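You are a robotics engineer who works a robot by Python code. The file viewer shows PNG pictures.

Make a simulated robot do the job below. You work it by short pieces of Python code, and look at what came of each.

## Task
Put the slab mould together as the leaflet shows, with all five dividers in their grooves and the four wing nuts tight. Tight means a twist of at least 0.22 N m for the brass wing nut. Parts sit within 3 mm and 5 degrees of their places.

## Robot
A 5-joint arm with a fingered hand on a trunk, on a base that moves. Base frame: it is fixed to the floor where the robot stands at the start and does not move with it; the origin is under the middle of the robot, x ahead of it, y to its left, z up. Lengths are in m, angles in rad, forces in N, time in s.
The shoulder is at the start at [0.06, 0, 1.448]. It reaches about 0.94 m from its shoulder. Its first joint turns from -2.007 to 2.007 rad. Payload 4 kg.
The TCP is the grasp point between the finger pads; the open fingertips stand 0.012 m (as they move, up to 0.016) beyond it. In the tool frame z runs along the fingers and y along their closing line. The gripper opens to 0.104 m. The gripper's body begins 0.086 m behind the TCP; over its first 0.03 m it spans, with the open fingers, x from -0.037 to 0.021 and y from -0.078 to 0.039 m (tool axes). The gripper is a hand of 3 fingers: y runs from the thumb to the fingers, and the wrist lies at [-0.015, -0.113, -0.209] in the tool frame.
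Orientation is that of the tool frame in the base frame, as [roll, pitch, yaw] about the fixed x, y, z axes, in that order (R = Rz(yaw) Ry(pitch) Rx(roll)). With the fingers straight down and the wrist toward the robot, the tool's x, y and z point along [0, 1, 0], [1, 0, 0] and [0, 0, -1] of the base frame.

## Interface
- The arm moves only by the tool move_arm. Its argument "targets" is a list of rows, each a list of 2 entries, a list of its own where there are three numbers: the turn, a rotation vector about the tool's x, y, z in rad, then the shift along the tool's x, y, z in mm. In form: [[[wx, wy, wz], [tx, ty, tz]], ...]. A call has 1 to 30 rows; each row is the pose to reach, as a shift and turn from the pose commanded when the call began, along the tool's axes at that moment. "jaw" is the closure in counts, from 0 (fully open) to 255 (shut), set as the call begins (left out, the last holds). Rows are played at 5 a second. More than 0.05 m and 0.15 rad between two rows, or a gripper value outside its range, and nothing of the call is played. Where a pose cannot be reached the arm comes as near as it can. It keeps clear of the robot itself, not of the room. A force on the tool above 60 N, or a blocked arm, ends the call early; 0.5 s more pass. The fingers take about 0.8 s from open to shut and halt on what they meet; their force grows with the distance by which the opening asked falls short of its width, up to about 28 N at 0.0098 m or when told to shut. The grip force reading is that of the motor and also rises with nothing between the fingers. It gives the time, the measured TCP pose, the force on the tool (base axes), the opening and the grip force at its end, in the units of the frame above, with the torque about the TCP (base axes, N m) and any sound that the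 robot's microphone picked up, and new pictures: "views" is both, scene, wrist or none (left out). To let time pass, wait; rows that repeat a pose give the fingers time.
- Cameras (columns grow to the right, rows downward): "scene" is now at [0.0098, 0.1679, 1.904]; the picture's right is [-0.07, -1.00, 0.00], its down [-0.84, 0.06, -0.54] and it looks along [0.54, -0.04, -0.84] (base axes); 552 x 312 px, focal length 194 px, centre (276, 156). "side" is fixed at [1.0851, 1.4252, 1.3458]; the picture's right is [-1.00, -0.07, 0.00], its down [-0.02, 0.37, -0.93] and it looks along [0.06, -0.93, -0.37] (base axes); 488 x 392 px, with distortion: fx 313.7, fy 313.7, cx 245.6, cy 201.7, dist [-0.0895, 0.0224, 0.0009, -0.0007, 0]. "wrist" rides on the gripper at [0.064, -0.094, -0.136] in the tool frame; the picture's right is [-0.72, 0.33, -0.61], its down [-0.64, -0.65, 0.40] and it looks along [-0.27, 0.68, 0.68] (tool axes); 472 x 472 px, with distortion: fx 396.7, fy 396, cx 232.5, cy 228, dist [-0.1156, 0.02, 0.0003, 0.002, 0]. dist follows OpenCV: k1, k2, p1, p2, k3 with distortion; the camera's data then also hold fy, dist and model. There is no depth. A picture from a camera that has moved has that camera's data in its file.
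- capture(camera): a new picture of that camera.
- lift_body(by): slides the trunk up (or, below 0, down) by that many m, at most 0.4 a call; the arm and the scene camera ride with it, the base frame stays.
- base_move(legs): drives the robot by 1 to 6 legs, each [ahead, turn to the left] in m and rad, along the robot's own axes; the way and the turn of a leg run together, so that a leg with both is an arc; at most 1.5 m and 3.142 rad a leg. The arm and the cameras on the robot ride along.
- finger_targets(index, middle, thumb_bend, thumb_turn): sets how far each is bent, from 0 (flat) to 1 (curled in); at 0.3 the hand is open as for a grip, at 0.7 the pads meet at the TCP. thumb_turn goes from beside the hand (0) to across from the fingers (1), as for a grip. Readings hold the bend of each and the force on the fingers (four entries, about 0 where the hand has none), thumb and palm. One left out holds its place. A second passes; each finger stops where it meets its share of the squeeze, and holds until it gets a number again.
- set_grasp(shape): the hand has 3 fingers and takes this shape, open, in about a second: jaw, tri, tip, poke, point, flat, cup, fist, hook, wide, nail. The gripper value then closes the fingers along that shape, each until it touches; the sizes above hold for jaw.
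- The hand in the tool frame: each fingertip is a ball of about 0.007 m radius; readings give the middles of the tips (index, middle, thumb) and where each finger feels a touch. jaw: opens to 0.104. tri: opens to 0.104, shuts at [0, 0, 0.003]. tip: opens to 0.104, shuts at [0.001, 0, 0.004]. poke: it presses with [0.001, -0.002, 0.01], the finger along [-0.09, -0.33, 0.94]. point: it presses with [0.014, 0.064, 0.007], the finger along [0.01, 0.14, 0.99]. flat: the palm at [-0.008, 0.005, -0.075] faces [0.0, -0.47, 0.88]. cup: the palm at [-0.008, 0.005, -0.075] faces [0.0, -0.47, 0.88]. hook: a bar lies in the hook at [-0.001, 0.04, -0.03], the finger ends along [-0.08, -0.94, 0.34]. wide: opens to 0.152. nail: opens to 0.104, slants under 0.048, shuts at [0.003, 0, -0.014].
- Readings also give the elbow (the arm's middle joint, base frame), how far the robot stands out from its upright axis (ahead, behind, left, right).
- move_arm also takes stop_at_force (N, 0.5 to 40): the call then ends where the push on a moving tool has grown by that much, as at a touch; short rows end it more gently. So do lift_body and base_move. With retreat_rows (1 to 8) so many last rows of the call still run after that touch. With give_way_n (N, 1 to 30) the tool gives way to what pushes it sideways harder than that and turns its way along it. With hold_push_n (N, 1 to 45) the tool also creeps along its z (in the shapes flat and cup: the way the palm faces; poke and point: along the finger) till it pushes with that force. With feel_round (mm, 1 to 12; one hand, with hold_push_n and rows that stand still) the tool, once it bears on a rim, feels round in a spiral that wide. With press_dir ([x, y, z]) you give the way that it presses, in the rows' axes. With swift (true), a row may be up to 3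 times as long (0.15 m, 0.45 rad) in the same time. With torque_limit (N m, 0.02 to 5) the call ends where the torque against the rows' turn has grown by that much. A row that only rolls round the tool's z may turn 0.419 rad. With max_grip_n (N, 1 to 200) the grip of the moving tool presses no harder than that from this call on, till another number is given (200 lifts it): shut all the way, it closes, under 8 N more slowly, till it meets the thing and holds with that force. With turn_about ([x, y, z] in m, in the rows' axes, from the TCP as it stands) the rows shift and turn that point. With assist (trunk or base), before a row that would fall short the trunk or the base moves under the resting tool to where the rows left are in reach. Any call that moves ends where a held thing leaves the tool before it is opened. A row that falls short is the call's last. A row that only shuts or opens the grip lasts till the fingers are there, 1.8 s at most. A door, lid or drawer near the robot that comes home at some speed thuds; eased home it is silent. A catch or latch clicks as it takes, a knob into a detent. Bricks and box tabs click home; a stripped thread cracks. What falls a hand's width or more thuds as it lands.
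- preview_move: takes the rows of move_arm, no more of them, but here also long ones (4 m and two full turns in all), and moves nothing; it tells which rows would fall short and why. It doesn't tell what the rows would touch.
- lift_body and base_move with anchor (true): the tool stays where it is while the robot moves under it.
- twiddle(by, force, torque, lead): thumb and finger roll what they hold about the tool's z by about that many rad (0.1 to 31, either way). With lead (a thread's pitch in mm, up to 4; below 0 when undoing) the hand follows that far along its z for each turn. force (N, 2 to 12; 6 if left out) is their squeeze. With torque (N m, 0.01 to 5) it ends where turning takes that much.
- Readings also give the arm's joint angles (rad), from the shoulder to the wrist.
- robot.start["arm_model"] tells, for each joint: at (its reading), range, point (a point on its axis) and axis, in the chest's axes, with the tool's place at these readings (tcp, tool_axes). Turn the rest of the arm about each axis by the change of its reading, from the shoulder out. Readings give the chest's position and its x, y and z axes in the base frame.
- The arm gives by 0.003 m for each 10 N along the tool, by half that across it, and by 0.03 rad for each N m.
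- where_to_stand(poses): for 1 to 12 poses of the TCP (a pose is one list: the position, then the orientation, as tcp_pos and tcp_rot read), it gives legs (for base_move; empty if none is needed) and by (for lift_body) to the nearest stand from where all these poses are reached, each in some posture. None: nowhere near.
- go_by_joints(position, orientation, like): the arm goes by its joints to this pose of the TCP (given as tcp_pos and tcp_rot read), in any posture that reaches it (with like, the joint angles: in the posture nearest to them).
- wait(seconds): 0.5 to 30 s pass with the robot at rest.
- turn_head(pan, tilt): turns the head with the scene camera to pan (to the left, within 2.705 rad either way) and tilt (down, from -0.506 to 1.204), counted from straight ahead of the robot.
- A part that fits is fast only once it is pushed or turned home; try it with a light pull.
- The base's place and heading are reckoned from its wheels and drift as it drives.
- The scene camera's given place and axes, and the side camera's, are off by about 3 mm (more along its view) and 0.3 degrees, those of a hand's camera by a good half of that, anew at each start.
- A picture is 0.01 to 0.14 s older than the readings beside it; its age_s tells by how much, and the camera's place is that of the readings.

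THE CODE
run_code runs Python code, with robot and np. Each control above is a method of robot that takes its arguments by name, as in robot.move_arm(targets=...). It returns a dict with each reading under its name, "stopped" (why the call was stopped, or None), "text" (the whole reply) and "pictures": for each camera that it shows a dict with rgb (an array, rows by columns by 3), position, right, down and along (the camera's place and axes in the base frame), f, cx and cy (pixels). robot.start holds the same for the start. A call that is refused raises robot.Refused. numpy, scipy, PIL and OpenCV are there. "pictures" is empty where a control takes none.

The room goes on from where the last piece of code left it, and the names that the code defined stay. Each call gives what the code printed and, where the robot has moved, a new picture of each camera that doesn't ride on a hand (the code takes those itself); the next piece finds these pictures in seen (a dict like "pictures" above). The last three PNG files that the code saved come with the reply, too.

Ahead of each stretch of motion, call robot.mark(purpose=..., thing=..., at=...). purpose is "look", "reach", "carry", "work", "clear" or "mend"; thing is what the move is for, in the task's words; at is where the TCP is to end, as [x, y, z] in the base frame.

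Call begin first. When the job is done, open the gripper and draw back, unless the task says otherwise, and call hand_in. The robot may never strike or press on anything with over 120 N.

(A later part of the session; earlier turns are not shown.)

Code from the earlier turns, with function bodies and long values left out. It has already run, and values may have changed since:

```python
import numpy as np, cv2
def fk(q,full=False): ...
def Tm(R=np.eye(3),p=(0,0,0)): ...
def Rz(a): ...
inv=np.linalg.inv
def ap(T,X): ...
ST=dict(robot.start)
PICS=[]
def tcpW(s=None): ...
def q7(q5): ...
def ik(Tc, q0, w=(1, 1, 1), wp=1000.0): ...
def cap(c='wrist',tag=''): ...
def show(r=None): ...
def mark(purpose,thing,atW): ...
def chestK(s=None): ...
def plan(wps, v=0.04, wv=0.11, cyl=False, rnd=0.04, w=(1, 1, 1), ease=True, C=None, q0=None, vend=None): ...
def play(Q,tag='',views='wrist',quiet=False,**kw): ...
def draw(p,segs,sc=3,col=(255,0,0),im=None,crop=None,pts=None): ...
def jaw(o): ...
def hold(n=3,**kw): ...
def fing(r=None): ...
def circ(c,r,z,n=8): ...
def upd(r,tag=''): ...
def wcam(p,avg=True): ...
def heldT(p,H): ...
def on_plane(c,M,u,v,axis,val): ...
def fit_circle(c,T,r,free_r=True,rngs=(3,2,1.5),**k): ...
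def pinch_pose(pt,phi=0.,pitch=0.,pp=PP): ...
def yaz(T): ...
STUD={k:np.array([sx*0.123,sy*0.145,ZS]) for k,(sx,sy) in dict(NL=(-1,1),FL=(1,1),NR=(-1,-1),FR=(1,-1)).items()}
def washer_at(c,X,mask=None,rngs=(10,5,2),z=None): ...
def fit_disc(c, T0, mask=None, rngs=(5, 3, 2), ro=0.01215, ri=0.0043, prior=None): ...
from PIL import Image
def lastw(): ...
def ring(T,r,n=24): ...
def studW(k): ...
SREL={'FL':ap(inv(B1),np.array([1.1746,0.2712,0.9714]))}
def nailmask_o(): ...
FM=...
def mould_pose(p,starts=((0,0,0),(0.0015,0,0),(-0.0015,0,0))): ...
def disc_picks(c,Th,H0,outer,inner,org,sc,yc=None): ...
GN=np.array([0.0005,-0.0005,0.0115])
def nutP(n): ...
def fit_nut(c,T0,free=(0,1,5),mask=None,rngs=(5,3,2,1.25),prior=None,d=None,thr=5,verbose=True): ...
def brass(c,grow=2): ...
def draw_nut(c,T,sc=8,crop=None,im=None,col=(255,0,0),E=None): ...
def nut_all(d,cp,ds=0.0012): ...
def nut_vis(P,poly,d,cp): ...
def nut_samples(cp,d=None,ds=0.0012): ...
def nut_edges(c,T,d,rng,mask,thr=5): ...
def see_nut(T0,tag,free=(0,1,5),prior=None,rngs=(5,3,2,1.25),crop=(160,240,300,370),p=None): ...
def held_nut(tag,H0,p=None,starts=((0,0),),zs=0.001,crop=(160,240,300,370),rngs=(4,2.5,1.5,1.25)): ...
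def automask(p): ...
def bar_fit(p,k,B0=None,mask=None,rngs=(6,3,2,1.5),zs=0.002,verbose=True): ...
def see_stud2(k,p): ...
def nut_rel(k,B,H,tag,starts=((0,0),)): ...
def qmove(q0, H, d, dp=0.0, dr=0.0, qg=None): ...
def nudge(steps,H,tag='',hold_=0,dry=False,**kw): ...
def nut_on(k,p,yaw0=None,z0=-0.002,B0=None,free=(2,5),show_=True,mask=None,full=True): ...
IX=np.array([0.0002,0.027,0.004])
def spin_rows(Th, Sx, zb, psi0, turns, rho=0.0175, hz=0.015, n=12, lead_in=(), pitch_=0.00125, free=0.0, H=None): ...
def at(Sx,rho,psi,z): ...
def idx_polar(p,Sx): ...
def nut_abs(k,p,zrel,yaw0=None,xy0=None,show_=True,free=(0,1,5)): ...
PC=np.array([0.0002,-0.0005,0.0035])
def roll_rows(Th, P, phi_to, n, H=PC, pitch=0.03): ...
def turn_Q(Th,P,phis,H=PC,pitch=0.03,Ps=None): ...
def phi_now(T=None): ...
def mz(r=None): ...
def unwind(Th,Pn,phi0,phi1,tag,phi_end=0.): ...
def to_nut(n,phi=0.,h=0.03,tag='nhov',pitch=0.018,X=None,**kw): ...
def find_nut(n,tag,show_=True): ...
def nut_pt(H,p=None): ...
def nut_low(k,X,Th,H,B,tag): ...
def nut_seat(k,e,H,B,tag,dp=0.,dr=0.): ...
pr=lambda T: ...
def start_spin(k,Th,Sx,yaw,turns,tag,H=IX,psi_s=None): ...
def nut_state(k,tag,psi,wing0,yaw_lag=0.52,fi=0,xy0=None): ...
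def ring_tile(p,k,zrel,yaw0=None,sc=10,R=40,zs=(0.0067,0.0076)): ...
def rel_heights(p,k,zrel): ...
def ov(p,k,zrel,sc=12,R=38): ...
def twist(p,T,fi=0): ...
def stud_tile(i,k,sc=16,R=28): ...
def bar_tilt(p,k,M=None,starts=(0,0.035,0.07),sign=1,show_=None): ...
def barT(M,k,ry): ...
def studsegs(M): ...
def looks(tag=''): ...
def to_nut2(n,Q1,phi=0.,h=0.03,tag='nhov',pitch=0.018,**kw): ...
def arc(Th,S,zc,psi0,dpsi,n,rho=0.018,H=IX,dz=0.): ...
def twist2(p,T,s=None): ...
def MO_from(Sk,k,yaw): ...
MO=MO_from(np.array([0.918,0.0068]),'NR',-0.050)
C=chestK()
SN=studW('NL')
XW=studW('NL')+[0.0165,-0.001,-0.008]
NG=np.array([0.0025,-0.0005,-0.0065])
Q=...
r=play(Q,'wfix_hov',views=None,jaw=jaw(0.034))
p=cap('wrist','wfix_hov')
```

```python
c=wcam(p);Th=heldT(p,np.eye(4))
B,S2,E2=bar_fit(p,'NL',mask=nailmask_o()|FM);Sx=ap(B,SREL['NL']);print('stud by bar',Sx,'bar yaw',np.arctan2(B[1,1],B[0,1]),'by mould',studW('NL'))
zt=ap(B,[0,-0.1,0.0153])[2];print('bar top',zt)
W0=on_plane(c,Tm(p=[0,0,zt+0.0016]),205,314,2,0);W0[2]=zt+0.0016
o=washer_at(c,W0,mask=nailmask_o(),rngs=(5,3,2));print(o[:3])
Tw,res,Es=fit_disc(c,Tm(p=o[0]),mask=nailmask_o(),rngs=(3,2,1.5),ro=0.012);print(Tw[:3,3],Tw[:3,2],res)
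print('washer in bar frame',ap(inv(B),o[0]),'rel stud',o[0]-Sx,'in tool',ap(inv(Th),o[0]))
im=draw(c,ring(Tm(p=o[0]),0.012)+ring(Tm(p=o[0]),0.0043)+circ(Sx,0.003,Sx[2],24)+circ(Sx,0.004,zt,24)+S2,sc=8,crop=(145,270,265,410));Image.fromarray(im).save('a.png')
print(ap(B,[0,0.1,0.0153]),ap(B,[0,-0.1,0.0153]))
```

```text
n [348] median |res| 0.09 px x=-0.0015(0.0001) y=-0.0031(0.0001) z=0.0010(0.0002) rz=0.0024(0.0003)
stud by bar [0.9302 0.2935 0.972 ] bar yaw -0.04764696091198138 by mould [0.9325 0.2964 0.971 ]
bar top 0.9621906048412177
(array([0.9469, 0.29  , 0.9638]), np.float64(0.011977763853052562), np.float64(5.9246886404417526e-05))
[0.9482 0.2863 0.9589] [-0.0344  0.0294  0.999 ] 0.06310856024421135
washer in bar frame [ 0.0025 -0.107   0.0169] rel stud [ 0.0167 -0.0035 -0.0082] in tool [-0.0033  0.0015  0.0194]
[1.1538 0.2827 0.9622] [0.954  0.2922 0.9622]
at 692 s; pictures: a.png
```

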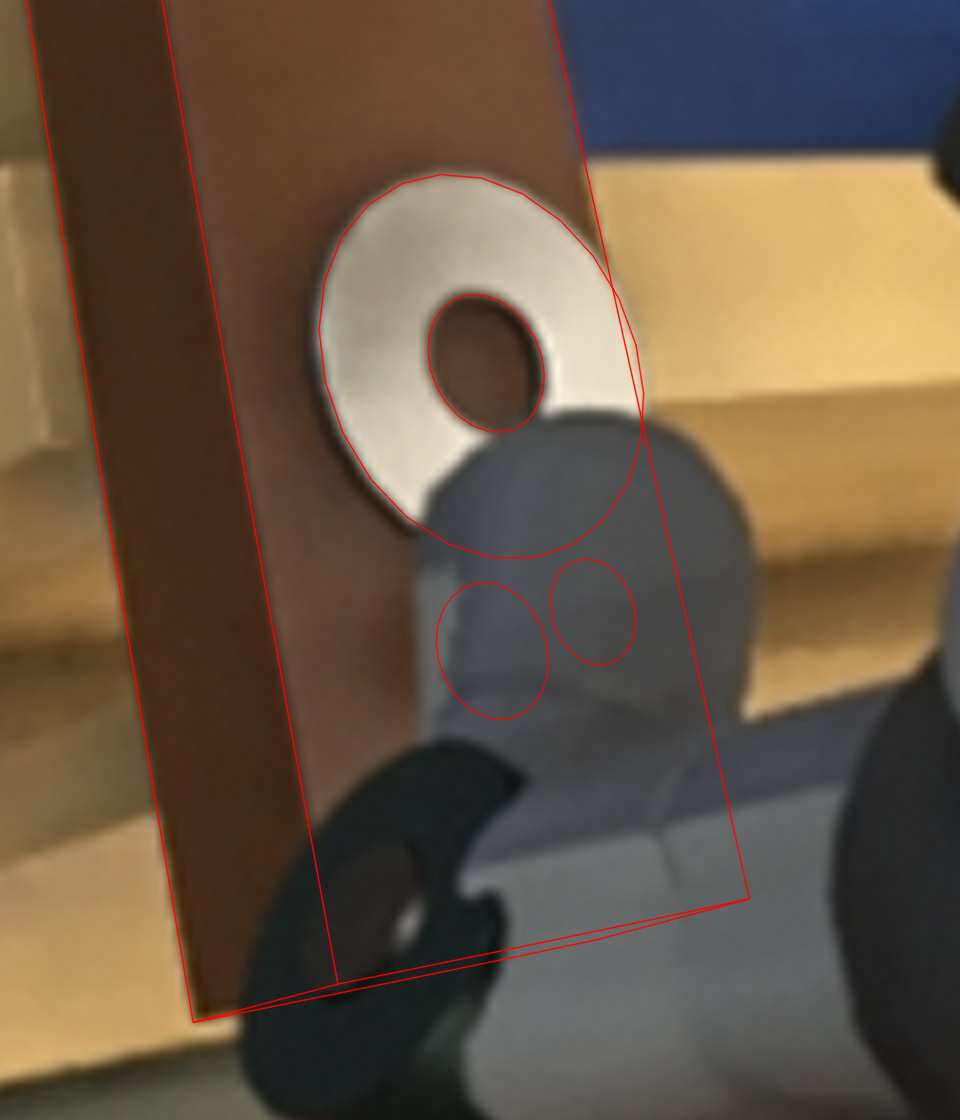

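```python
XW=o[0].copy();zt=XW[2]-0.0016;BNL=B.copy()
NG=np.array([0.0025-0.003,-0.0005+0.001,-0.0068])   # tool point that is to meet the washer's middle, at the bar's top
Pw=np.r_[XW[:2],zt];P0=ap(Th,NG);print(P0-Pw,phi_now())
Ps=[P0+(Pw-P0)*np.array(f) for f in ((0.7,0.7,0.35),(1,1,0.65),(1,1,0.85))]
Q=turn_Q(Th,None,[0.035,0.06,0.06],H=NG,pitch=0.04,Ps=Ps)
T_=chestK()@fk(Q[-1]);print('az',yaz(T_),'stud in tool',ap(inv(T_),Sx))
r=play(Q+[Q[-1]],'wfix_low',views=None,jaw=jaw(0.027));fing(r)
p=cap('wrist','wfix_low');c=wcam(p);Th=heldT(p,np.eye(4))
B,S2,E2=bar_fit(p,'NL',BNL,mask=nailmask_o()|FM);Sx=ap(B,SREL['NL']);zt=ap(B,[0,-0.1,0.0153])[2]
o=washer_at(c,ap(B,ap(inv(BNL),XW)),mask=nailmask_o(),rngs=(4,2,1.5));print('washer in tool',ap(inv(Th),o[0]),o[1],'stud in tool',ap(inv(Th),Sx))
im=draw(c,ring(Tm(p=o[0]),0.012)+ring(Tm(p=o[0]),0.0043)+circ(Sx,0.003,Sx[2],24)+circ(Sx,0.004,zt,24)+S2,sc=7,crop=(160,230,310,400));Image.fromarray(im).save('a.png')
```

```text
[0.0002 0.0034 0.0277] 0.003999999999999997
az -0.8154058972555076 stud in tool [-0.0093 -0.014  -0.0135]
t 693.0 stop None | tcpW [0.9494 0.2903 0.9595] y [ 0.6863 -0.7262  0.0405] z [ 0.0714  0.0118 -0.9974] | F [ 0.4786  0.1758 -0.5   ] M [-0.0198 -0.0031 -0.01  ] open 0.0267 grip 0.0 | q [ 0.45   1.107  2.269 -0.923  0.094] base [ 0.5861  0.563  -0.2874] chest z 1.398
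   >> ["joints allow a turn about the tool's z of: [0.0, 0.0]"]
bend [0.71, 0.93, 0.5, 1.0] ff [0.1, 0.0, 0.0, 0.0, 0.0, 0.0] tips [[0.0024, 0.021, -0.0131], [-0.0092, -0.0036, -0.0463], [0.0021, -0.022, -0.0152]] touch None
n [320] median |res| 0.08 px x=0.0000(0.0030) y=0.0006(0.0002) z=-0.0010(0.0002) rz=-0.0004(0.0003)
washer in tool [-0.0013 -0.0014 -0.0035] 0.0119522673545697 stud in tool [-0.0107 -0.015  -0.0128]
at 693 s; pictures: scene, side, a.png
```

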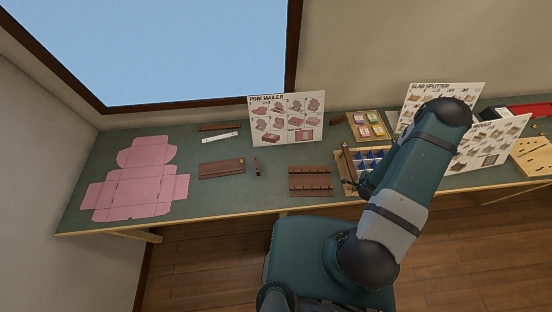

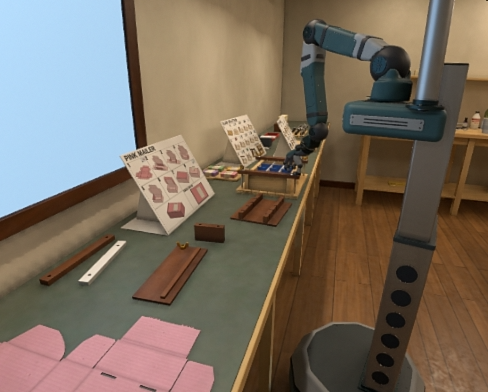

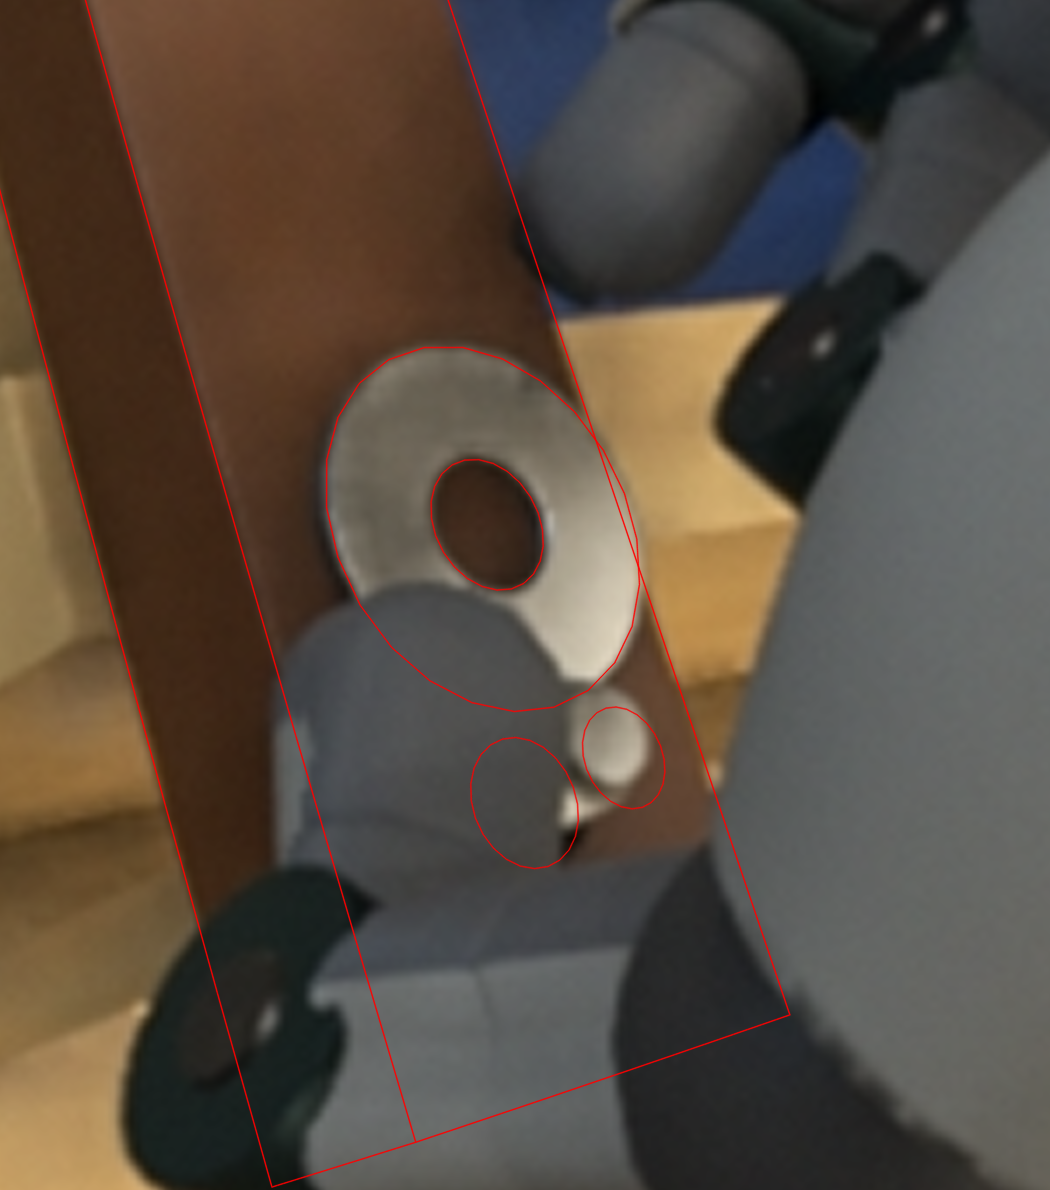

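```python
dxy=Th[:3,:3]@np.array([-0.0005,-0.0015,0]);dxy[2]=0
r=nudge([(dxy+[0,0,-0.002],1),(dxy+[0,0,-0.0075],4)],NG,'wfix_down',hold_=1,views=None,stop_at_force=2.5);fing(r)
p=cap('wrist','wfix_down');c=wcam(p);Th=heldT(p,np.eye(4))
B,S2,E2=bar_fit(p,'NL',BNL,mask=nailmask_o()|FM)
o=washer_at(c,ap(B,ap(inv(BNL),XW)),mask=nailmask_o(),rngs=(4,2,1.5));e=ap(inv(Th),o[0]);print('washer in tool',e,o[1])
if abs(e[1])<0.003 and e[0]>-0.002 and e[2]<-0.006:
    r=hold(5,tag='wfix_grip',jaw=255,max_grip_n=5,hold_push_n=3,views=None);fing(r)
p=cap('wrist','wfix_grip');Image.fromarray(cv2.resize(p['rgb'][230:400,160:310],None,fx=7,fy=7,interpolation=cv2.INTER_CUBIC)).save('a.png')
```

```text
t 694.4 stop stopped in row 4: the force on the tool changed by as much as was asked; the commanded pose now lies on the row's line, as far along as the tool got | tcpW [0.9467 0.292  0.9566] y [ 0.6863 -0.7262  0.0405] z [ 0.0714  0.0118 -0.9974] | F [0.6762 0.2066 0.7   ] M [-0.0114  0.0083  0.01  ] open 0.0266 grip 0.0 | q [ 0.452  1.119  2.265 -0.932  0.094] base [ 0.586   0.5631 -0.2874] chest z 1.398
   >> ['touch: [-, -, [-0.0028, -0.0226, -0.0075]]', "joints allow a turn about the tool's z of: [0.0, 0.0]", "stopped in row 4: the force on the tool changed by as much as was asked; the commanded pose now lies on the row's line, as far along as the tool got"]
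bend [0.71, 0.93, 0.5, 1.0] ff [0.0, 0.0, 0.0, 0.0, 0.9, 0.1] tips [[0.0024, 0.021, -0.0131], [-0.0092, -0.0036, -0.0463], [0.0018, -0.0208, -0.0149]] touch [None, None, [-0.0028, -0.0226, -0.0075]]
n [310] median |res| 0.06 px x=0.0000(0.0030) y=0.0008(0.0002) z=-0.0005(0.0002) rz=0.0021(0.0003)
washer in tool [-0.0005  0.0006 -0.0068] 0.011876863721952971
t 696.3 stop None | tcpW [0.9467 0.2922 0.9564] y [ 0.6863 -0.7262  0.0415] z [ 0.0714  0.0104 -0.9974] | F [-0.8059 -0.0244  3.6   ] M [0.0151 0.0327 0.    ] open 0.0173 grip 4.8 | q [ 0.45   1.121  2.265 -0.932  0.094] base [ 0.586   0.5631 -0.2874] chest z 1.398
   >> ['mean force: [-0.49, 0.61, 2.83]', 'touch: [[-0.0016, 0.0119, -0.0079], -, [-0.0008, -0.0128, -0.0077]]', "joints allow a turn about the tool's z of: [0.0, 0.0]"]
bend [0.73, 1.0, 0.5, 1.0] ff [5.0, 0.1, 0.1, 0.0, 6.3, 0.0] tips [[0.0027, 0.0163, -0.0142], [-0.0086, -0.0042, -0.0576], [0.0028, -0.0171, -0.0157]] touch [[-0.0016, 0.0119, -0.0079], None, [-0.0008, -0.0128, -0.0077]]
at 696 s; pictures: scene, side, a.png
```

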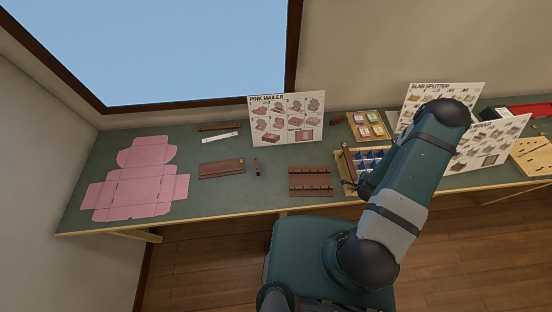

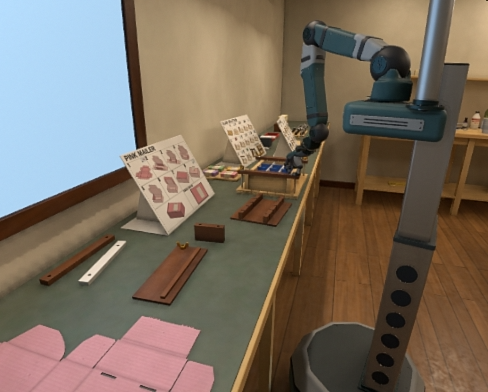

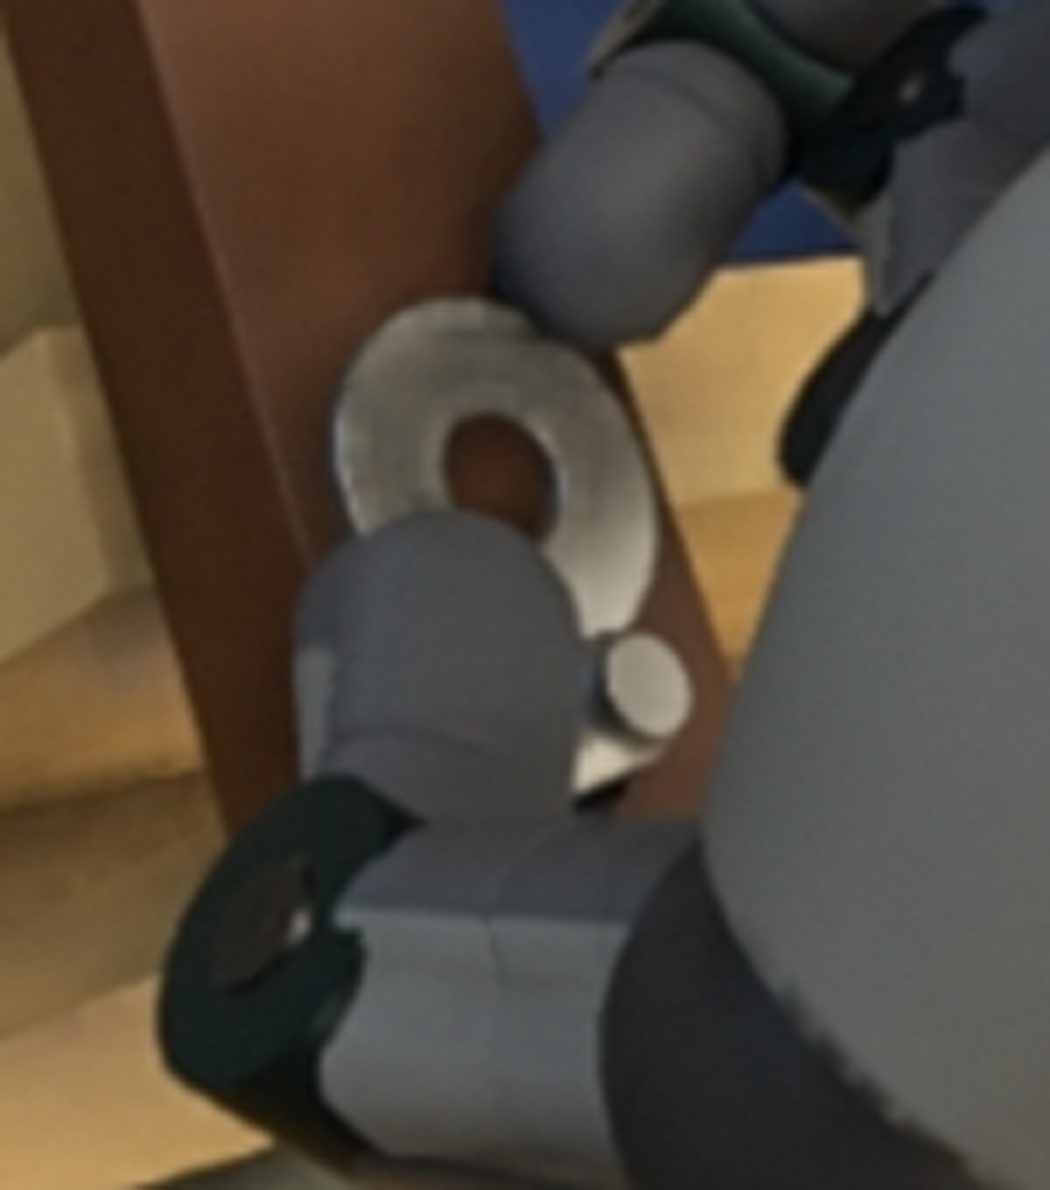

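```python
r=nudge([(np.array([0.0002,0,0.0045]),2)],NG,'wfix_lift0',views=None);fing(r)
if r['opening']>0.014 and not r['stopped']:
    r=nudge([(np.array([0.0003,0,0.005]),1),(np.array([0.0003,0,0.0105]),1)],NG,'wfix_lift',views=None);fing(r)
p=cap('wrist','wfix_lift');c=wcam(p);Th=heldT(p,np.eye(4))
def wmask():
    m=np.zeros((472,472),np.uint8)
    for P_ in ([(202,322),(206,311),(214,304),(224,302),(235,306),(241,314),(244,322),(244,400),(190,400)],[(230,268),(236,277),(243,281),(253,280),(265,262),(275,235),(245,230),(231,255)]): cv2.fillPoly(m,[np.array(P_,np.int32)],1)
    return cv2.dilate(m,np.ones((3,3),np.uint8))>0
def held_w(p,H0):
    c=wcam(p);Th=heldT(p,np.eye(4));tp=np.array(p['st']['fingertips']);yc=(tp[0,1]+tp[2,1])/2
    pr=lambda Tt:np.array([(ap(inv(Th),Tt[:3,3])[1]-yc)*600,(ap(inv(Th),Tt[:3,3])[2]+0.0075)*300])
    Tw,res,Es=fit_disc(c,Th@H0,mask=wmask(),rngs=(4,3,2),ro=0.012,prior=pr);Hn=inv(Th)@Tw;print('disc in tool',Hn[:3,3],'normal W',Tw[:3,2],res,[len(E) for E in Es]);return Hn,Tw
Hw,Tw=held_w(p,inv(Th)@Tm(p=ap(Th,[-0.0008,-0.0004,-0.0075])))
B,S2,E2=bar_fit(p,'NL',BNL,mask=nailmask_o()|FM|wmask());Sx=ap(B,SREL['NL']);print(Sx,Tw[:3,3]-Sx)
im=draw(c,ring(Tw,0.012)+ring(Tw,0.0043)+circ(Sx,0.003,Sx[2],24)+S2,sc=7,crop=(160,230,310,400));Image.fromarray(im).save('a.png')
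```

```text
t 697.1 stop None | tcpW [0.9475 0.2918 0.9596] y [ 0.6863 -0.7262  0.0415] z [ 0.0714  0.0104 -0.9974] | F [-0.0834 -0.1142  0.2   ] M [ 0.0145 -0.0281  0.03  ] open 0.0171 grip 4.7 | q [ 0.45   1.108  2.274 -0.929  0.094] base [ 0.5861  0.563  -0.2874] chest z 1.398
   >> ['touch: [[-0.0007, 0.0108, -0.0079], -, [-0.0011, -0.0115, -0.0071]]', "joints allow a turn about the tool's z of: [0.0, 0.0]"]
bend [0.73, 1.0, 0.5, 1.0] ff [4.4, 0.0, 0.1, 0.1, 4.5, 0.0] tips [[0.0035, 0.0158, -0.013], [-0.0086, -0.0042, -0.0576], [0.0028, -0.0171, -0.0157]] touch [[-0.0007, 0.0108, -0.0079], None, [-0.0011, -0.0115, -0.0071]]
t 698.1 stop None | tcpW [0.9475 0.2914 0.9698] y [ 0.6863 -0.7262  0.0415] z [ 0.0714  0.0104 -0.9974] | F [ 0.5248 -0.1206 -0.2   ] M [-0.0031  0.0198  0.    ] open 0.0171 grip 5.1 | q [ 0.45   1.075  2.293 -0.916  0.094] base [ 0.586   0.5631 -0.2874] chest z 1.398
   >> ['touch: [[-0.0004, 0.0108, -0.0079], -, [-0.0009, -0.0126, -0.0061]]', "joints allow a turn about the tool's z of: [0.0, 0.0]"]
bend [0.73, 1.0, 0.5, 1.0] ff [4.4, 0.1, 0.0, 0.0, 4.5, 0.1] tips [[0.0035, 0.0158, -0.013], [-0.0086, -0.0042, -0.0576], [0.0028, -0.0171, -0.0157]] touch [[-0.0004, 0.0108, -0.0079], None, [-0.0009, -0.0126, -0.0061]]
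disc in tool [-0.0001  0.0009 -0.0047] normal W [-0.0143  0.0517  0.9986] 0.1675181956063473 [27, 20]
n [330] median |res| 0.07 px x=-0.0000(0.0030) y=-0.0003(0.0002) z=-0.0011(0.0002) rz=0.0019(0.0003)
[0.9302 0.2932 0.9709] [ 0.0175 -0.0027  0.0035]
at 698 s; pictures: scene, side, a.png
```

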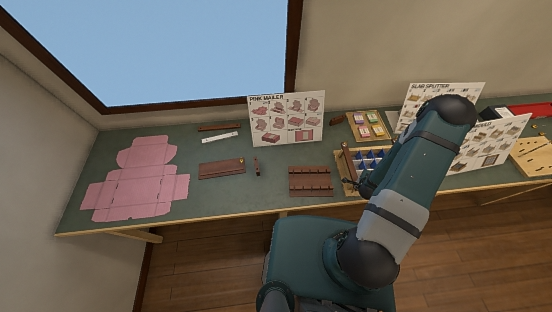

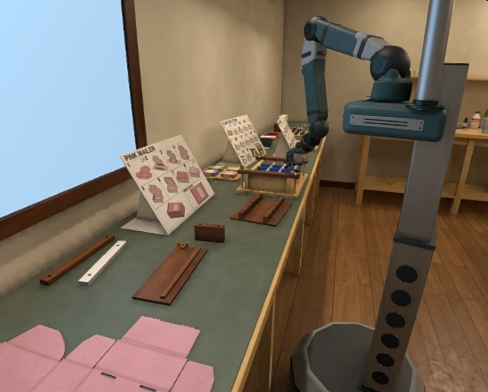

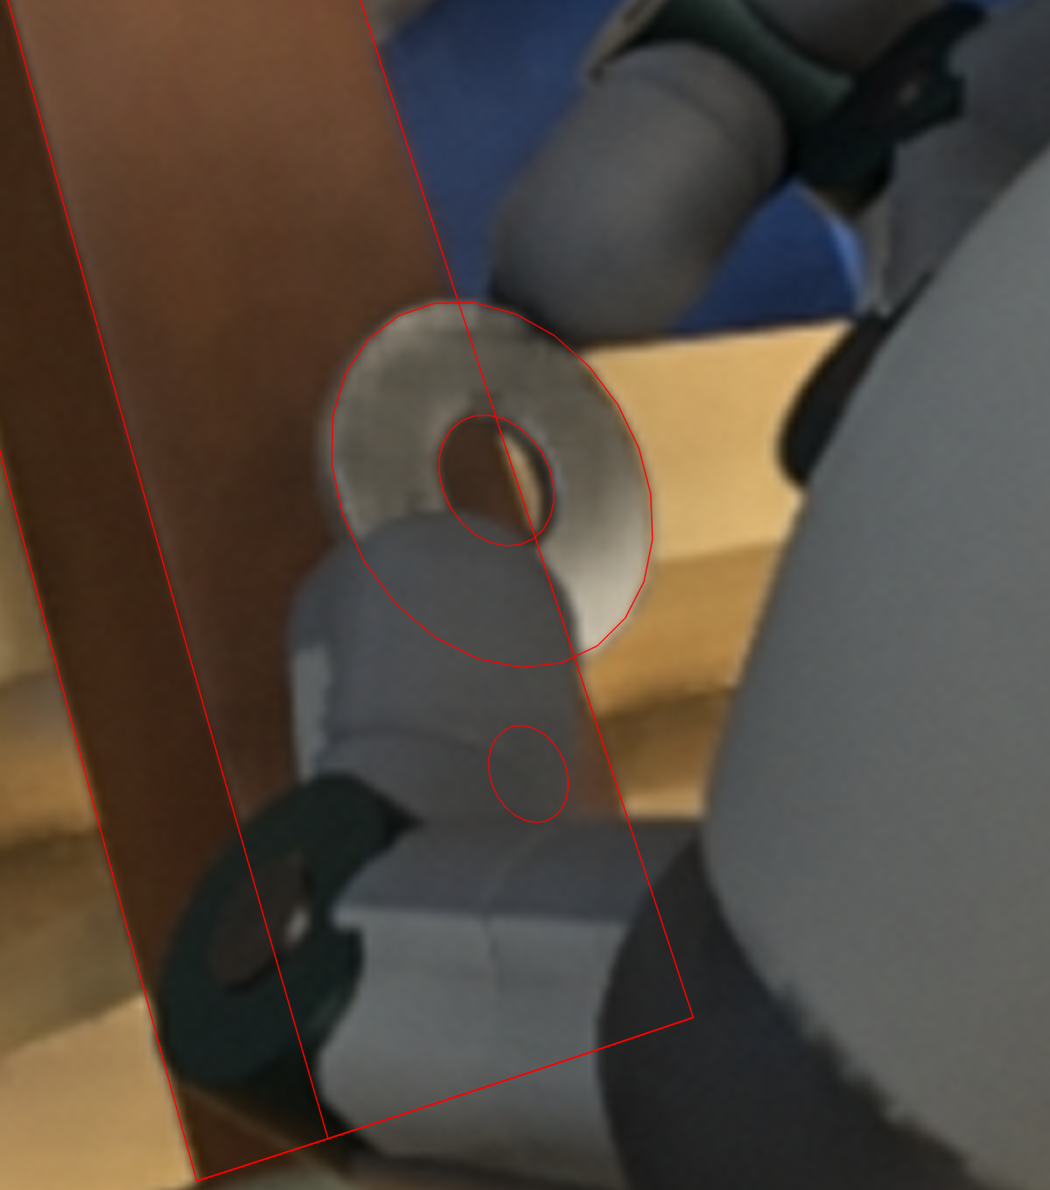

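```python
pg=[q for q in PICS if q['tag']=='wfix_grip'][-1];cg=wcam(pg);Tg=heldT(pg,np.eye(4))
Bg,_,_=bar_fit(pg,'NL',BNL,mask=nailmask_o()|FM|wmask());ztg=ap(Bg,[0,-0.11,0.0153])[2]
def pl(c,u,v,z): X=on_plane(c,Tm(p=[0,0,z]),u,v,2,0);X[2]=z;return X
og=washer_at(cg,pl(cg,230.6,298.1,ztg+0.0016),mask=wmask(),rngs=(3,2,1.5))
od=fit_circle(cg,Tm(p=pl(cg,251.7,327.4,ztg+0.0096)),0.003,free_r=True,rngs=(2,1.5,1),sign=-1,n=36,thr=7)
print(og[:3],od[:3],len(od[3]),'offset',od[0]-og[0],'washer in tool',ap(inv(Tg),og[0]))
SREL['NL']=ap(inv(Bg),od[0]);print(SREL['NL'],ap(Bg,[0,0,0])-ap(BNL,[0,0,0]))
HW=ap(inv(Tg),og[0]);BNL=Bg.copy()
B,S2,E2=bar_fit(p,'NL',BNL,mask=nailmask_o()|FM|wmask());Sx=ap(B,SREL['NL']);e=ap(Th,HW)-Sx;print('e now',e)
d=np.r_[-e[:2],0.0]
r=nudge([(d*0.45+[0,0,0.001],1),(d*0.85+[0,0,0.001],1),(d+[0,0,-0.0005],1)],HW,'wfix_over',hold_=1,views=None);fing(r)
def w_rel(tag):
    p=cap('wrist',tag);c=wcam(p);Th=heldT(p,np.eye(4))
    B,S2,E2=bar_fit(p,'NL',BNL,mask=nailmask_o()|FM|wmask());Sx=ap(B,SREL['NL']);e=ap(Th,HW)-Sx;print('e',e)
    im=draw(c,ring(Tm(p=ap(Th,HW)),0.012)+ring(Tm(p=ap(Th,HW)),0.0043),sc=10,col=(0,255,0));im=draw(c,circ(Sx,0.003,Sx[2],24)+S2,sc=10,im=im,crop=(180,255,280,350));Image.fromarray(im).save('a.png');return e,Th
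e,Th=w_rel('wfix_over')
```

```text
n [308] median |res| 0.06 px x=0.0000(0.0030) y=0.0007(0.0002) z=-0.0005(0.0002) rz=0.0028(0.0004)
(array([0.9464, 0.2931, 0.9633]), np.float64(0.01202408583485303), np.float64(7.870681947657818e-05)) (array([0.9311, 0.2949, 0.9713]), np.float64(0.0029645805904014756), np.float64(3.159217142678964e-05)) 36 offset [-0.0153  0.0017  0.008 ] washer in tool [ 0.0008 -0.0007 -0.0069]
[-0.0009 -0.123   0.0249] [ 0.0001  0.0011 -0.0005]
n [330] median |res| 0.07 px x=-0.0000(0.0030) y=-0.0011(0.0002) z=-0.0006(0.0002) rz=-0.0009(0.0003)
e now [ 0.0161 -0.0017  0.0059]
t 699.0 stop None | tcpW [0.9327 0.2941 0.9698] y [ 0.6718 -0.7397  0.0385] z [ 0.0703  0.0119 -0.9975] | F [ 0.494  0.077 -0.4  ] M [-0.0015  0.0099  0.    ] open 0.0173 grip 4.9 | q [ 0.475  1.084  2.325 -0.955  0.093] base [ 0.5861  0.563  -0.2874] chest z 1.398
   >> ['touch: [[-0.0021, 0.0102, -0.0085], -, [-0.0014, -0.0117, -0.0067]]', "joints allow a turn about the tool's z of: [0.0, 0.0]"]
bend [0.73, 1.0, 0.5, 1.0] ff [5.6, 0.1, 0.0, 0.1, 5.6, 0.1] tips [[0.0038, 0.0144, -0.0139], [-0.0086, -0.0036, -0.0571], [0.0018, -0.0178, -0.0135]] touch [[-0.0021, 0.0102, -0.0085], None, [-0.0014, -0.0117, -0.0067]]
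n [336] median |res| 0.08 px x=0.0000(0.0030) y=0.0003(0.0002) z=-0.0001(0.0002) rz=0.0021(0.0003)
e [ 0.0016 -0.0005  0.0054]
at 699 s; pictures: scene, side, a.png
```

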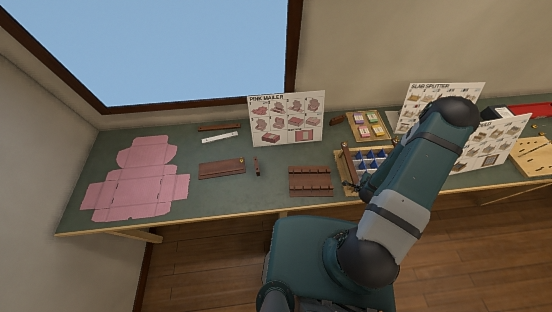

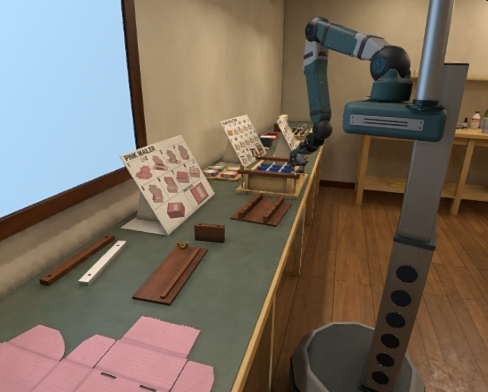

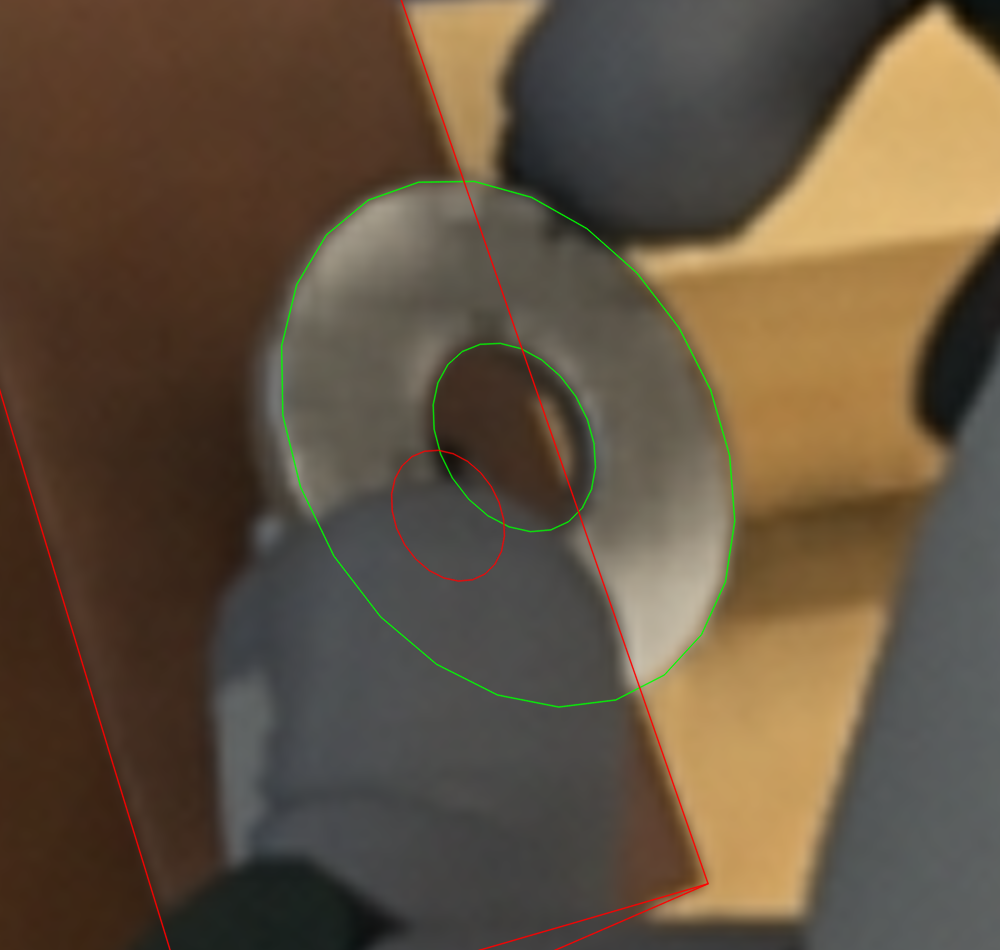

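```python
MO=MO_from(od[0],'NL',-0.047)
Mg,_,_=mould_pose(pg);sm=ap(inv(Mg),od[0]);print('stud in mould',sm)
def e_mould():
    p=lastw();Th=heldT(p,np.eye(4));M1,_,_=mould_pose(p);e=ap(Th,HW)-ap(M1,sm);print('e by mould',e);return e
e2=e_mould()
ee=np.array([(e[0]+2*e2[0])/3,e[1],e[2]]);print(ee)
if abs(e2[0]-e[0])<0.0015:
    cxy=-np.array([ee[0],ee[1],0]);dz=-0.006-ee[2]
    r=nudge([(cxy+[0,0,-0.0015],1),(cxy+[0,0,dz],5)],HW,'wfix_on',hold_=1,stop_at_force=2.5,views=None);fing(r)
    e,Th=w_rel('wfix_on')
```

```text
mould: n [289, 133, 26, 0, 0] score 357 med 0.12 moved [ 0.0016 -0.0004 -0.0005] [ 0.0017 -0.0122  0.0023]
stud in mould [-0.1229  0.1458  0.1141]
mould: n [284, 131, 30, 0, 0] score 354 med 0.13 moved [ 0.0018  0.0006 -0.0003] [ 0.0027 -0.0092  0.0028]
e by mould [ 0.0011 -0.001   0.0046]
[ 0.0013 -0.0005  0.0054]
t 700.6 stop stopped in row 5: the force on the tool changed by as much as was asked; the commanded pose now lies on the row's line, as far along as the tool got | tcpW [0.9299 0.293  0.9651] y [ 0.6695 -0.7417  0.0405] z [ 0.0694  0.0082 -0.9976] | F [-0.5004 -0.6852 -0.1   ] M [-0.0145  0.0281  0.    ] open 0.0165 grip 4.8 | q [ 0.476  1.101  2.32  -0.965  0.091] base [ 0.586   0.5631 -0.2874] chest z 1.398
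   >> ['touch: [[0.0017, 0.0096, -0.011], -, [-0.0004, -0.012, -0.007]]', "joints allow a turn about the tool's z of: [0.0, 0.0]", "stopped in row 5: the force on the tool changed by as much as was asked; the commanded pose now lies on the row's line, as far along as the tool got"]
bend [0.73, 1.0, 0.5, 1.0] ff [5.8, 0.1, 0.0, 0.1, 4.4, 0.0] tips [[0.0041, 0.0148, -0.0141], [-0.0086, -0.0036, -0.0571], [0.0025, -0.0171, -0.0143]] touch [[0.0017, 0.0096, -0.011], None, [-0.0004, -0.012, -0.007]]
n [316] median |res| 0.07 px x=-0.0000(0.0030) y=-0.0010(0.0002) z=0.0003(0.0002) rz=0.0005(0.0003)
e [-0.0011  0.0006  0.    ]
at 701 s; pictures: scene, side, a.png
```

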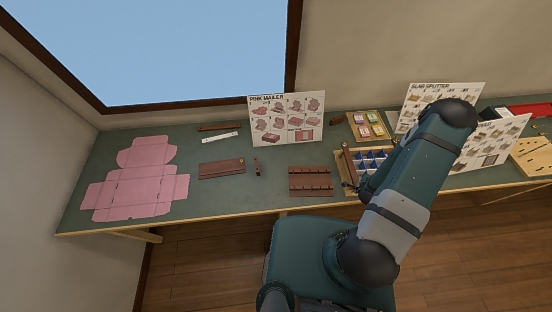

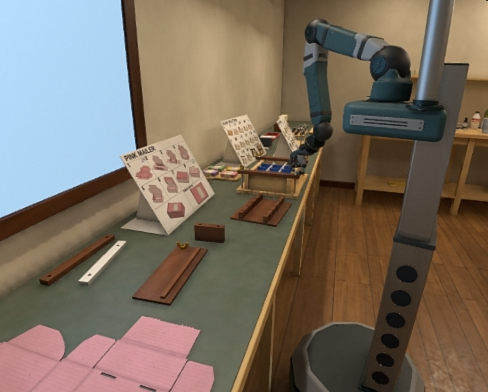

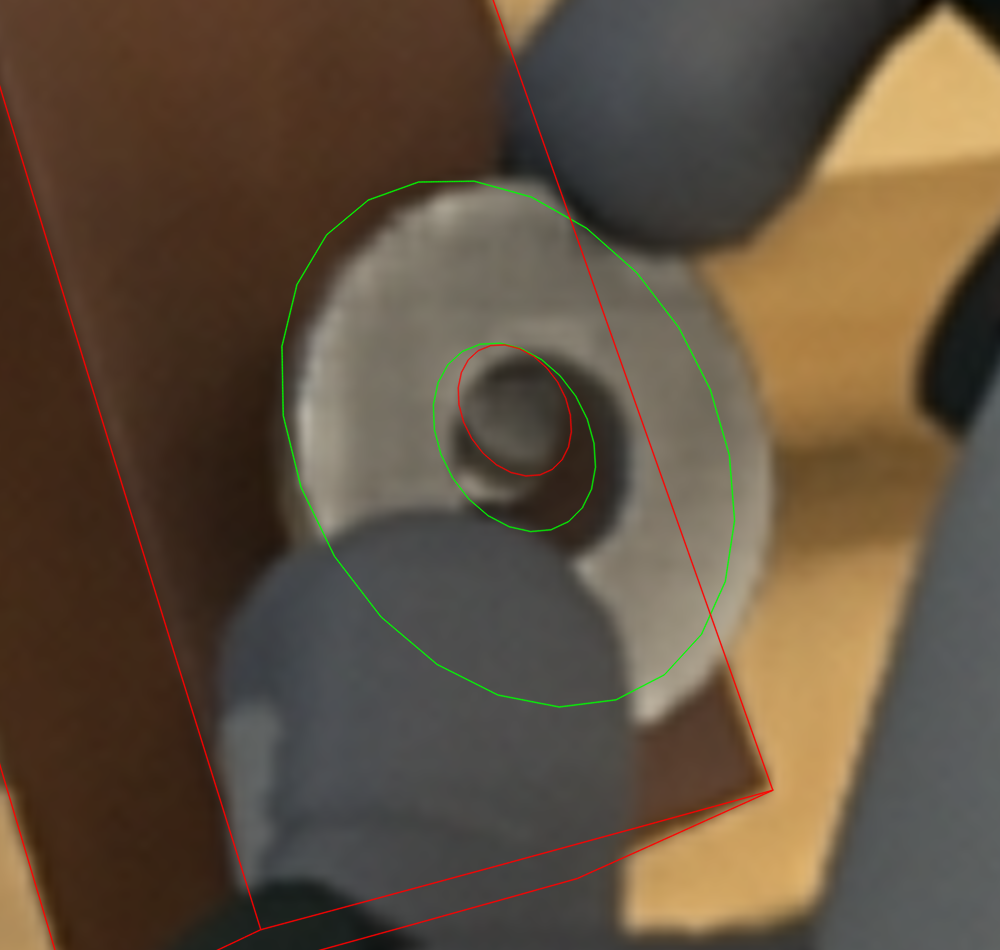

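```python
p=lastw();c=wcam(p);Th=heldT(p,np.eye(4))
im=cv2.resize(np.clip((p['rgb'][265:335,200:270]/255.)**0.7*300,0,255).astype(np.uint8),None,fx=15,fy=15,interpolation=cv2.INTER_CUBIC);Image.fromarray(im).save('b.png')
zz=lambda pts:np.array(pts,float)
outer=[(300,400),(310,330),(350,260),(400,210),(470,183),(520,178),(705,270),(745,350),(770,450),(770,540),(745,630),(700,685),(650,720),(305,480),(325,540)]
inner=[(455,440),(462,395),(490,358),(530,348),(575,365),(612,405),(630,460),(622,520),(595,555)]
tp=np.array(p['st']['fingertips']);yc=(tp[0,1]+tp[2,1])/2
Hn=disc_picks(c,Th,inv(Th)@Tm(p=ap(Th,HW)),outer,inner,np.array([180,255]),10,yc=yc);Tw=Th@Hn;print('normal W',Tw[:3,2],Tw[:3,3])
M1,_,_=mould_pose(p);S_m=ap(M1,sm);B,_,_=bar_fit(p,'NL',BNL,mask=nailmask_o()|FM|wmask());S_b=ap(B,SREL['NL'])
S_i=pl(c,180+515/10-.45,255+410/10-.45,S_b[2]);print('stud by mould',S_m,'by bar',S_b,'by picture',S_i,'washer-stud',Tw[:3,3]-S_i)
im=draw(c,ring(Tw,0.012)+ring(Tw,0.0043),sc=10,col=(0,255,0));im=draw(c,circ(S_i,0.003,S_i[2],24),sc=10,im=im,crop=(180,255,280,350));Image.fromarray(im).save('a.png')
```

```text
[ 0.0001 -0.0016 -0.0087] [ 0.0508 -0.1409 -0.9888] 0.3355406936275445
normal W [-0.1262  0.1295  0.9835] [0.9286 0.2946 0.9733]
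mould: n [283, 129, 32, 0, 0] score 355 med 0.13 moved [ 0.0017 -0.001   0.0003] [ 0.0015 -0.0087  0.0012]
n [316] median |res| 0.07 px x=-0.0000(0.0030) y=-0.0010(0.0002) z=0.0003(0.0002) rz=0.0005(0.0003)
stud by mould [0.9317 0.2944 0.9725] by bar [0.9311 0.2939 0.9715] by picture [0.931  0.2939 0.9715] washer-stud [-0.0024  0.0007  0.0017]
at 701 s; pictures: b.png, a.png
```

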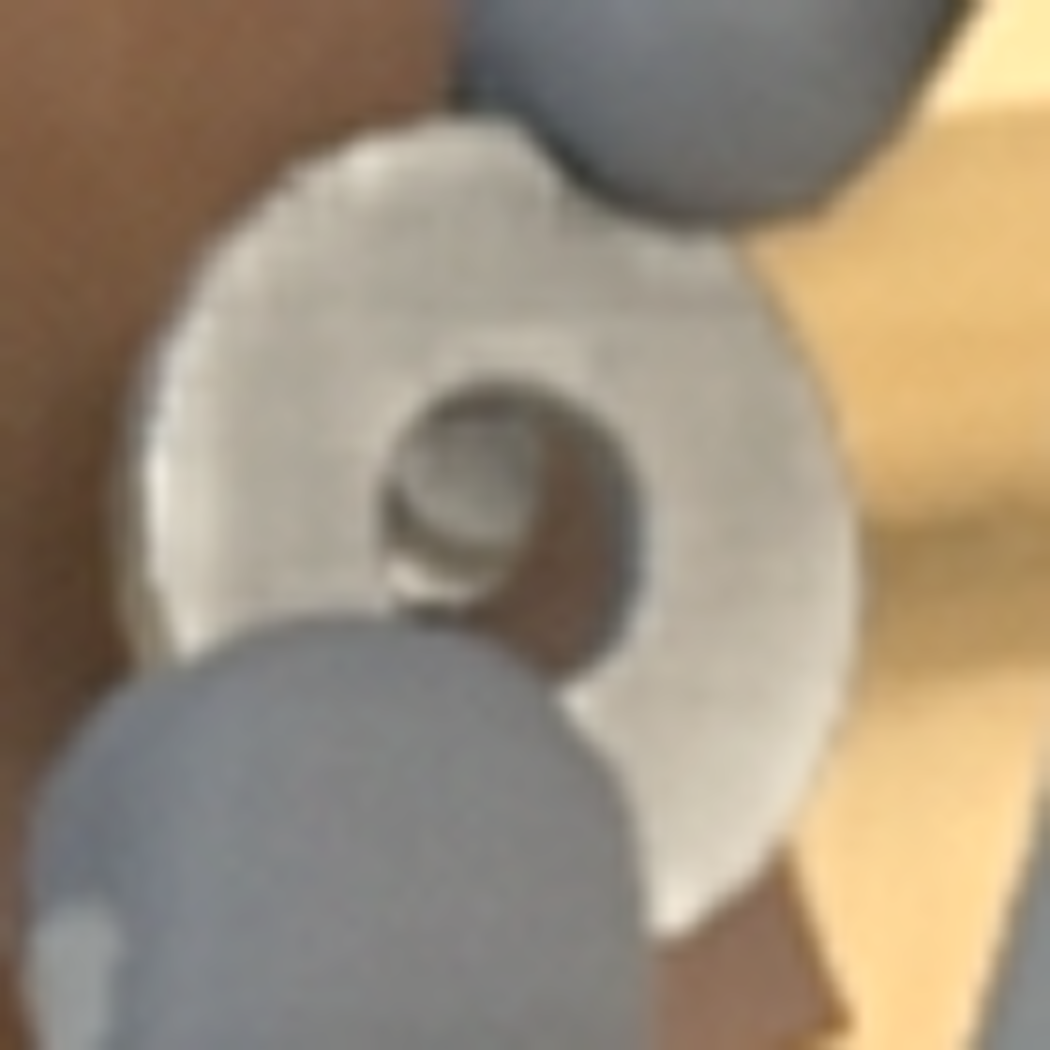

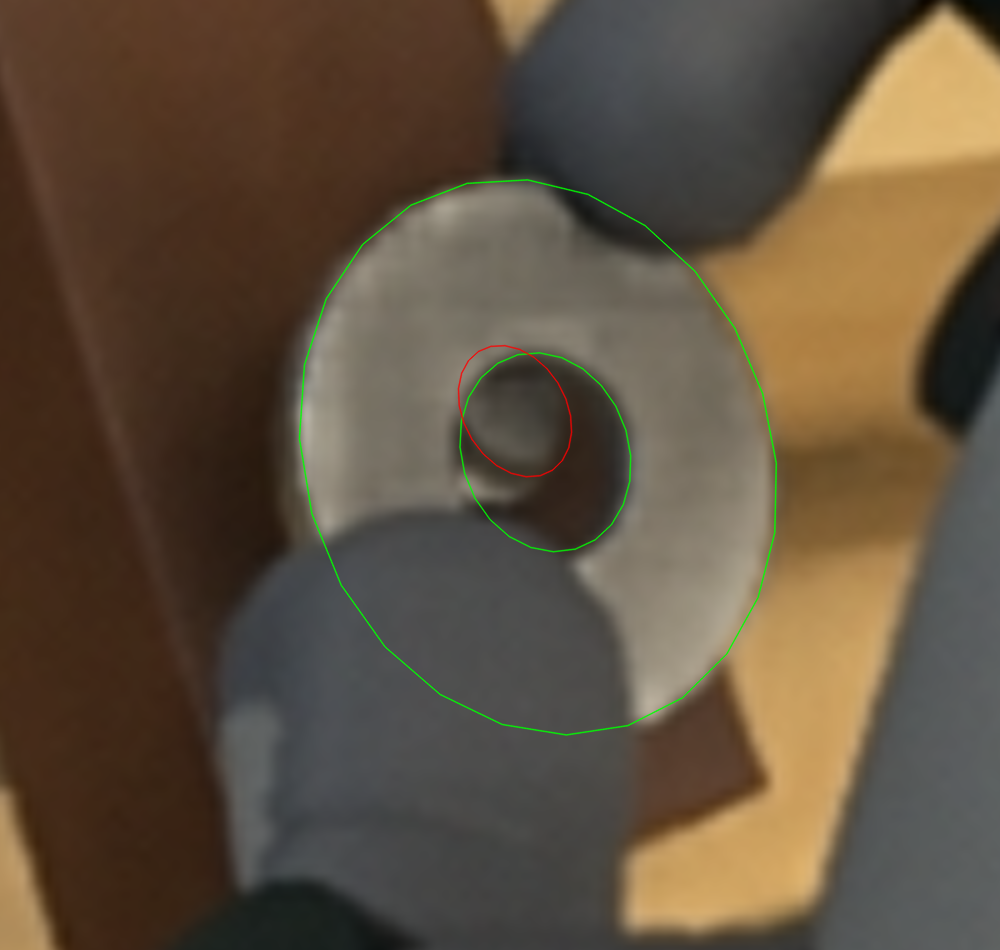

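```python
HW=Hn[:3,3].copy()
r=nudge([(np.array([0.0023,-0.0005,0.0004]),2)],HW,'wfix_sh',hold_=1,views=None);fing(r)
def w_rel2(tag):
    p=cap('wrist',tag);c=wcam(p);Th=heldT(p,np.eye(4))
    B,S2,E2=bar_fit(p,'NL',BNL,mask=nailmask_o()|FM|wmask(),verbose=False);Sx=ap(B,SREL['NL']);M1,_,_=mould_pose(p);Sx[0]=(Sx[0]+ap(M1,sm)[0]-0.0003)/2
    Tw=Th@Hn;e=Tw[:3,3]-Sx;print('e',e)
    c2=dict(c);c2['rgb']=np.clip((p['rgb']/255.)**0.7*290,0,255).astype(np.uint8)
    im=draw(c2,ring(Tw,0.012)+ring(Tw,0.0043),sc=12,col=(0,255,0));im=draw(c2,circ(Sx,0.003,Sx[2],24),sc=12,im=im,crop=(195,260,275,340));Image.fromarray(im).save('a.png');return e,Th
e,Th=w_rel2('wfix_sh')
```

```text
t 701.3 stop None | tcpW [0.9329 0.2934 0.9639] y [ 0.6711 -0.7404  0.0385] z [ 0.0695  0.0111 -0.9975] | F [-0.4786 -0.1758 -0.4   ] M [0.0182 0.013  0.    ] open 0.0162 grip 5.1 | q [ 0.473  1.1    2.316 -0.96   0.093] base [ 0.5861  0.563  -0.2874] chest z 1.398
   >> ['touch: [[0.0026, 0.0103, -0.0105], -, [-0.0011, -0.012, -0.0072]]', "joints allow a turn about the tool's z of: [0.0, 0.0]"]
bend [0.73, 1.0, 0.5, 1.0] ff [6.6, 0.0, 0.1, 0.0, 4.6, 0.1] tips [[0.0026, 0.0146, -0.0142], [-0.0086, -0.0036, -0.0571], [0.0033, -0.0172, -0.0147]] touch [[0.0026, 0.0103, -0.0105], None, [-0.0011, -0.012, -0.0072]]
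mould: n [284, 129, 31, 0, 0] score 347 med 0.12 moved [ 0.0015 -0.001  -0.0005] [ 0.0018 -0.0088  0.0011]
e [-0.0005  0.0005  0.0019]
at 701 s; pictures: scene, side, a.png
```

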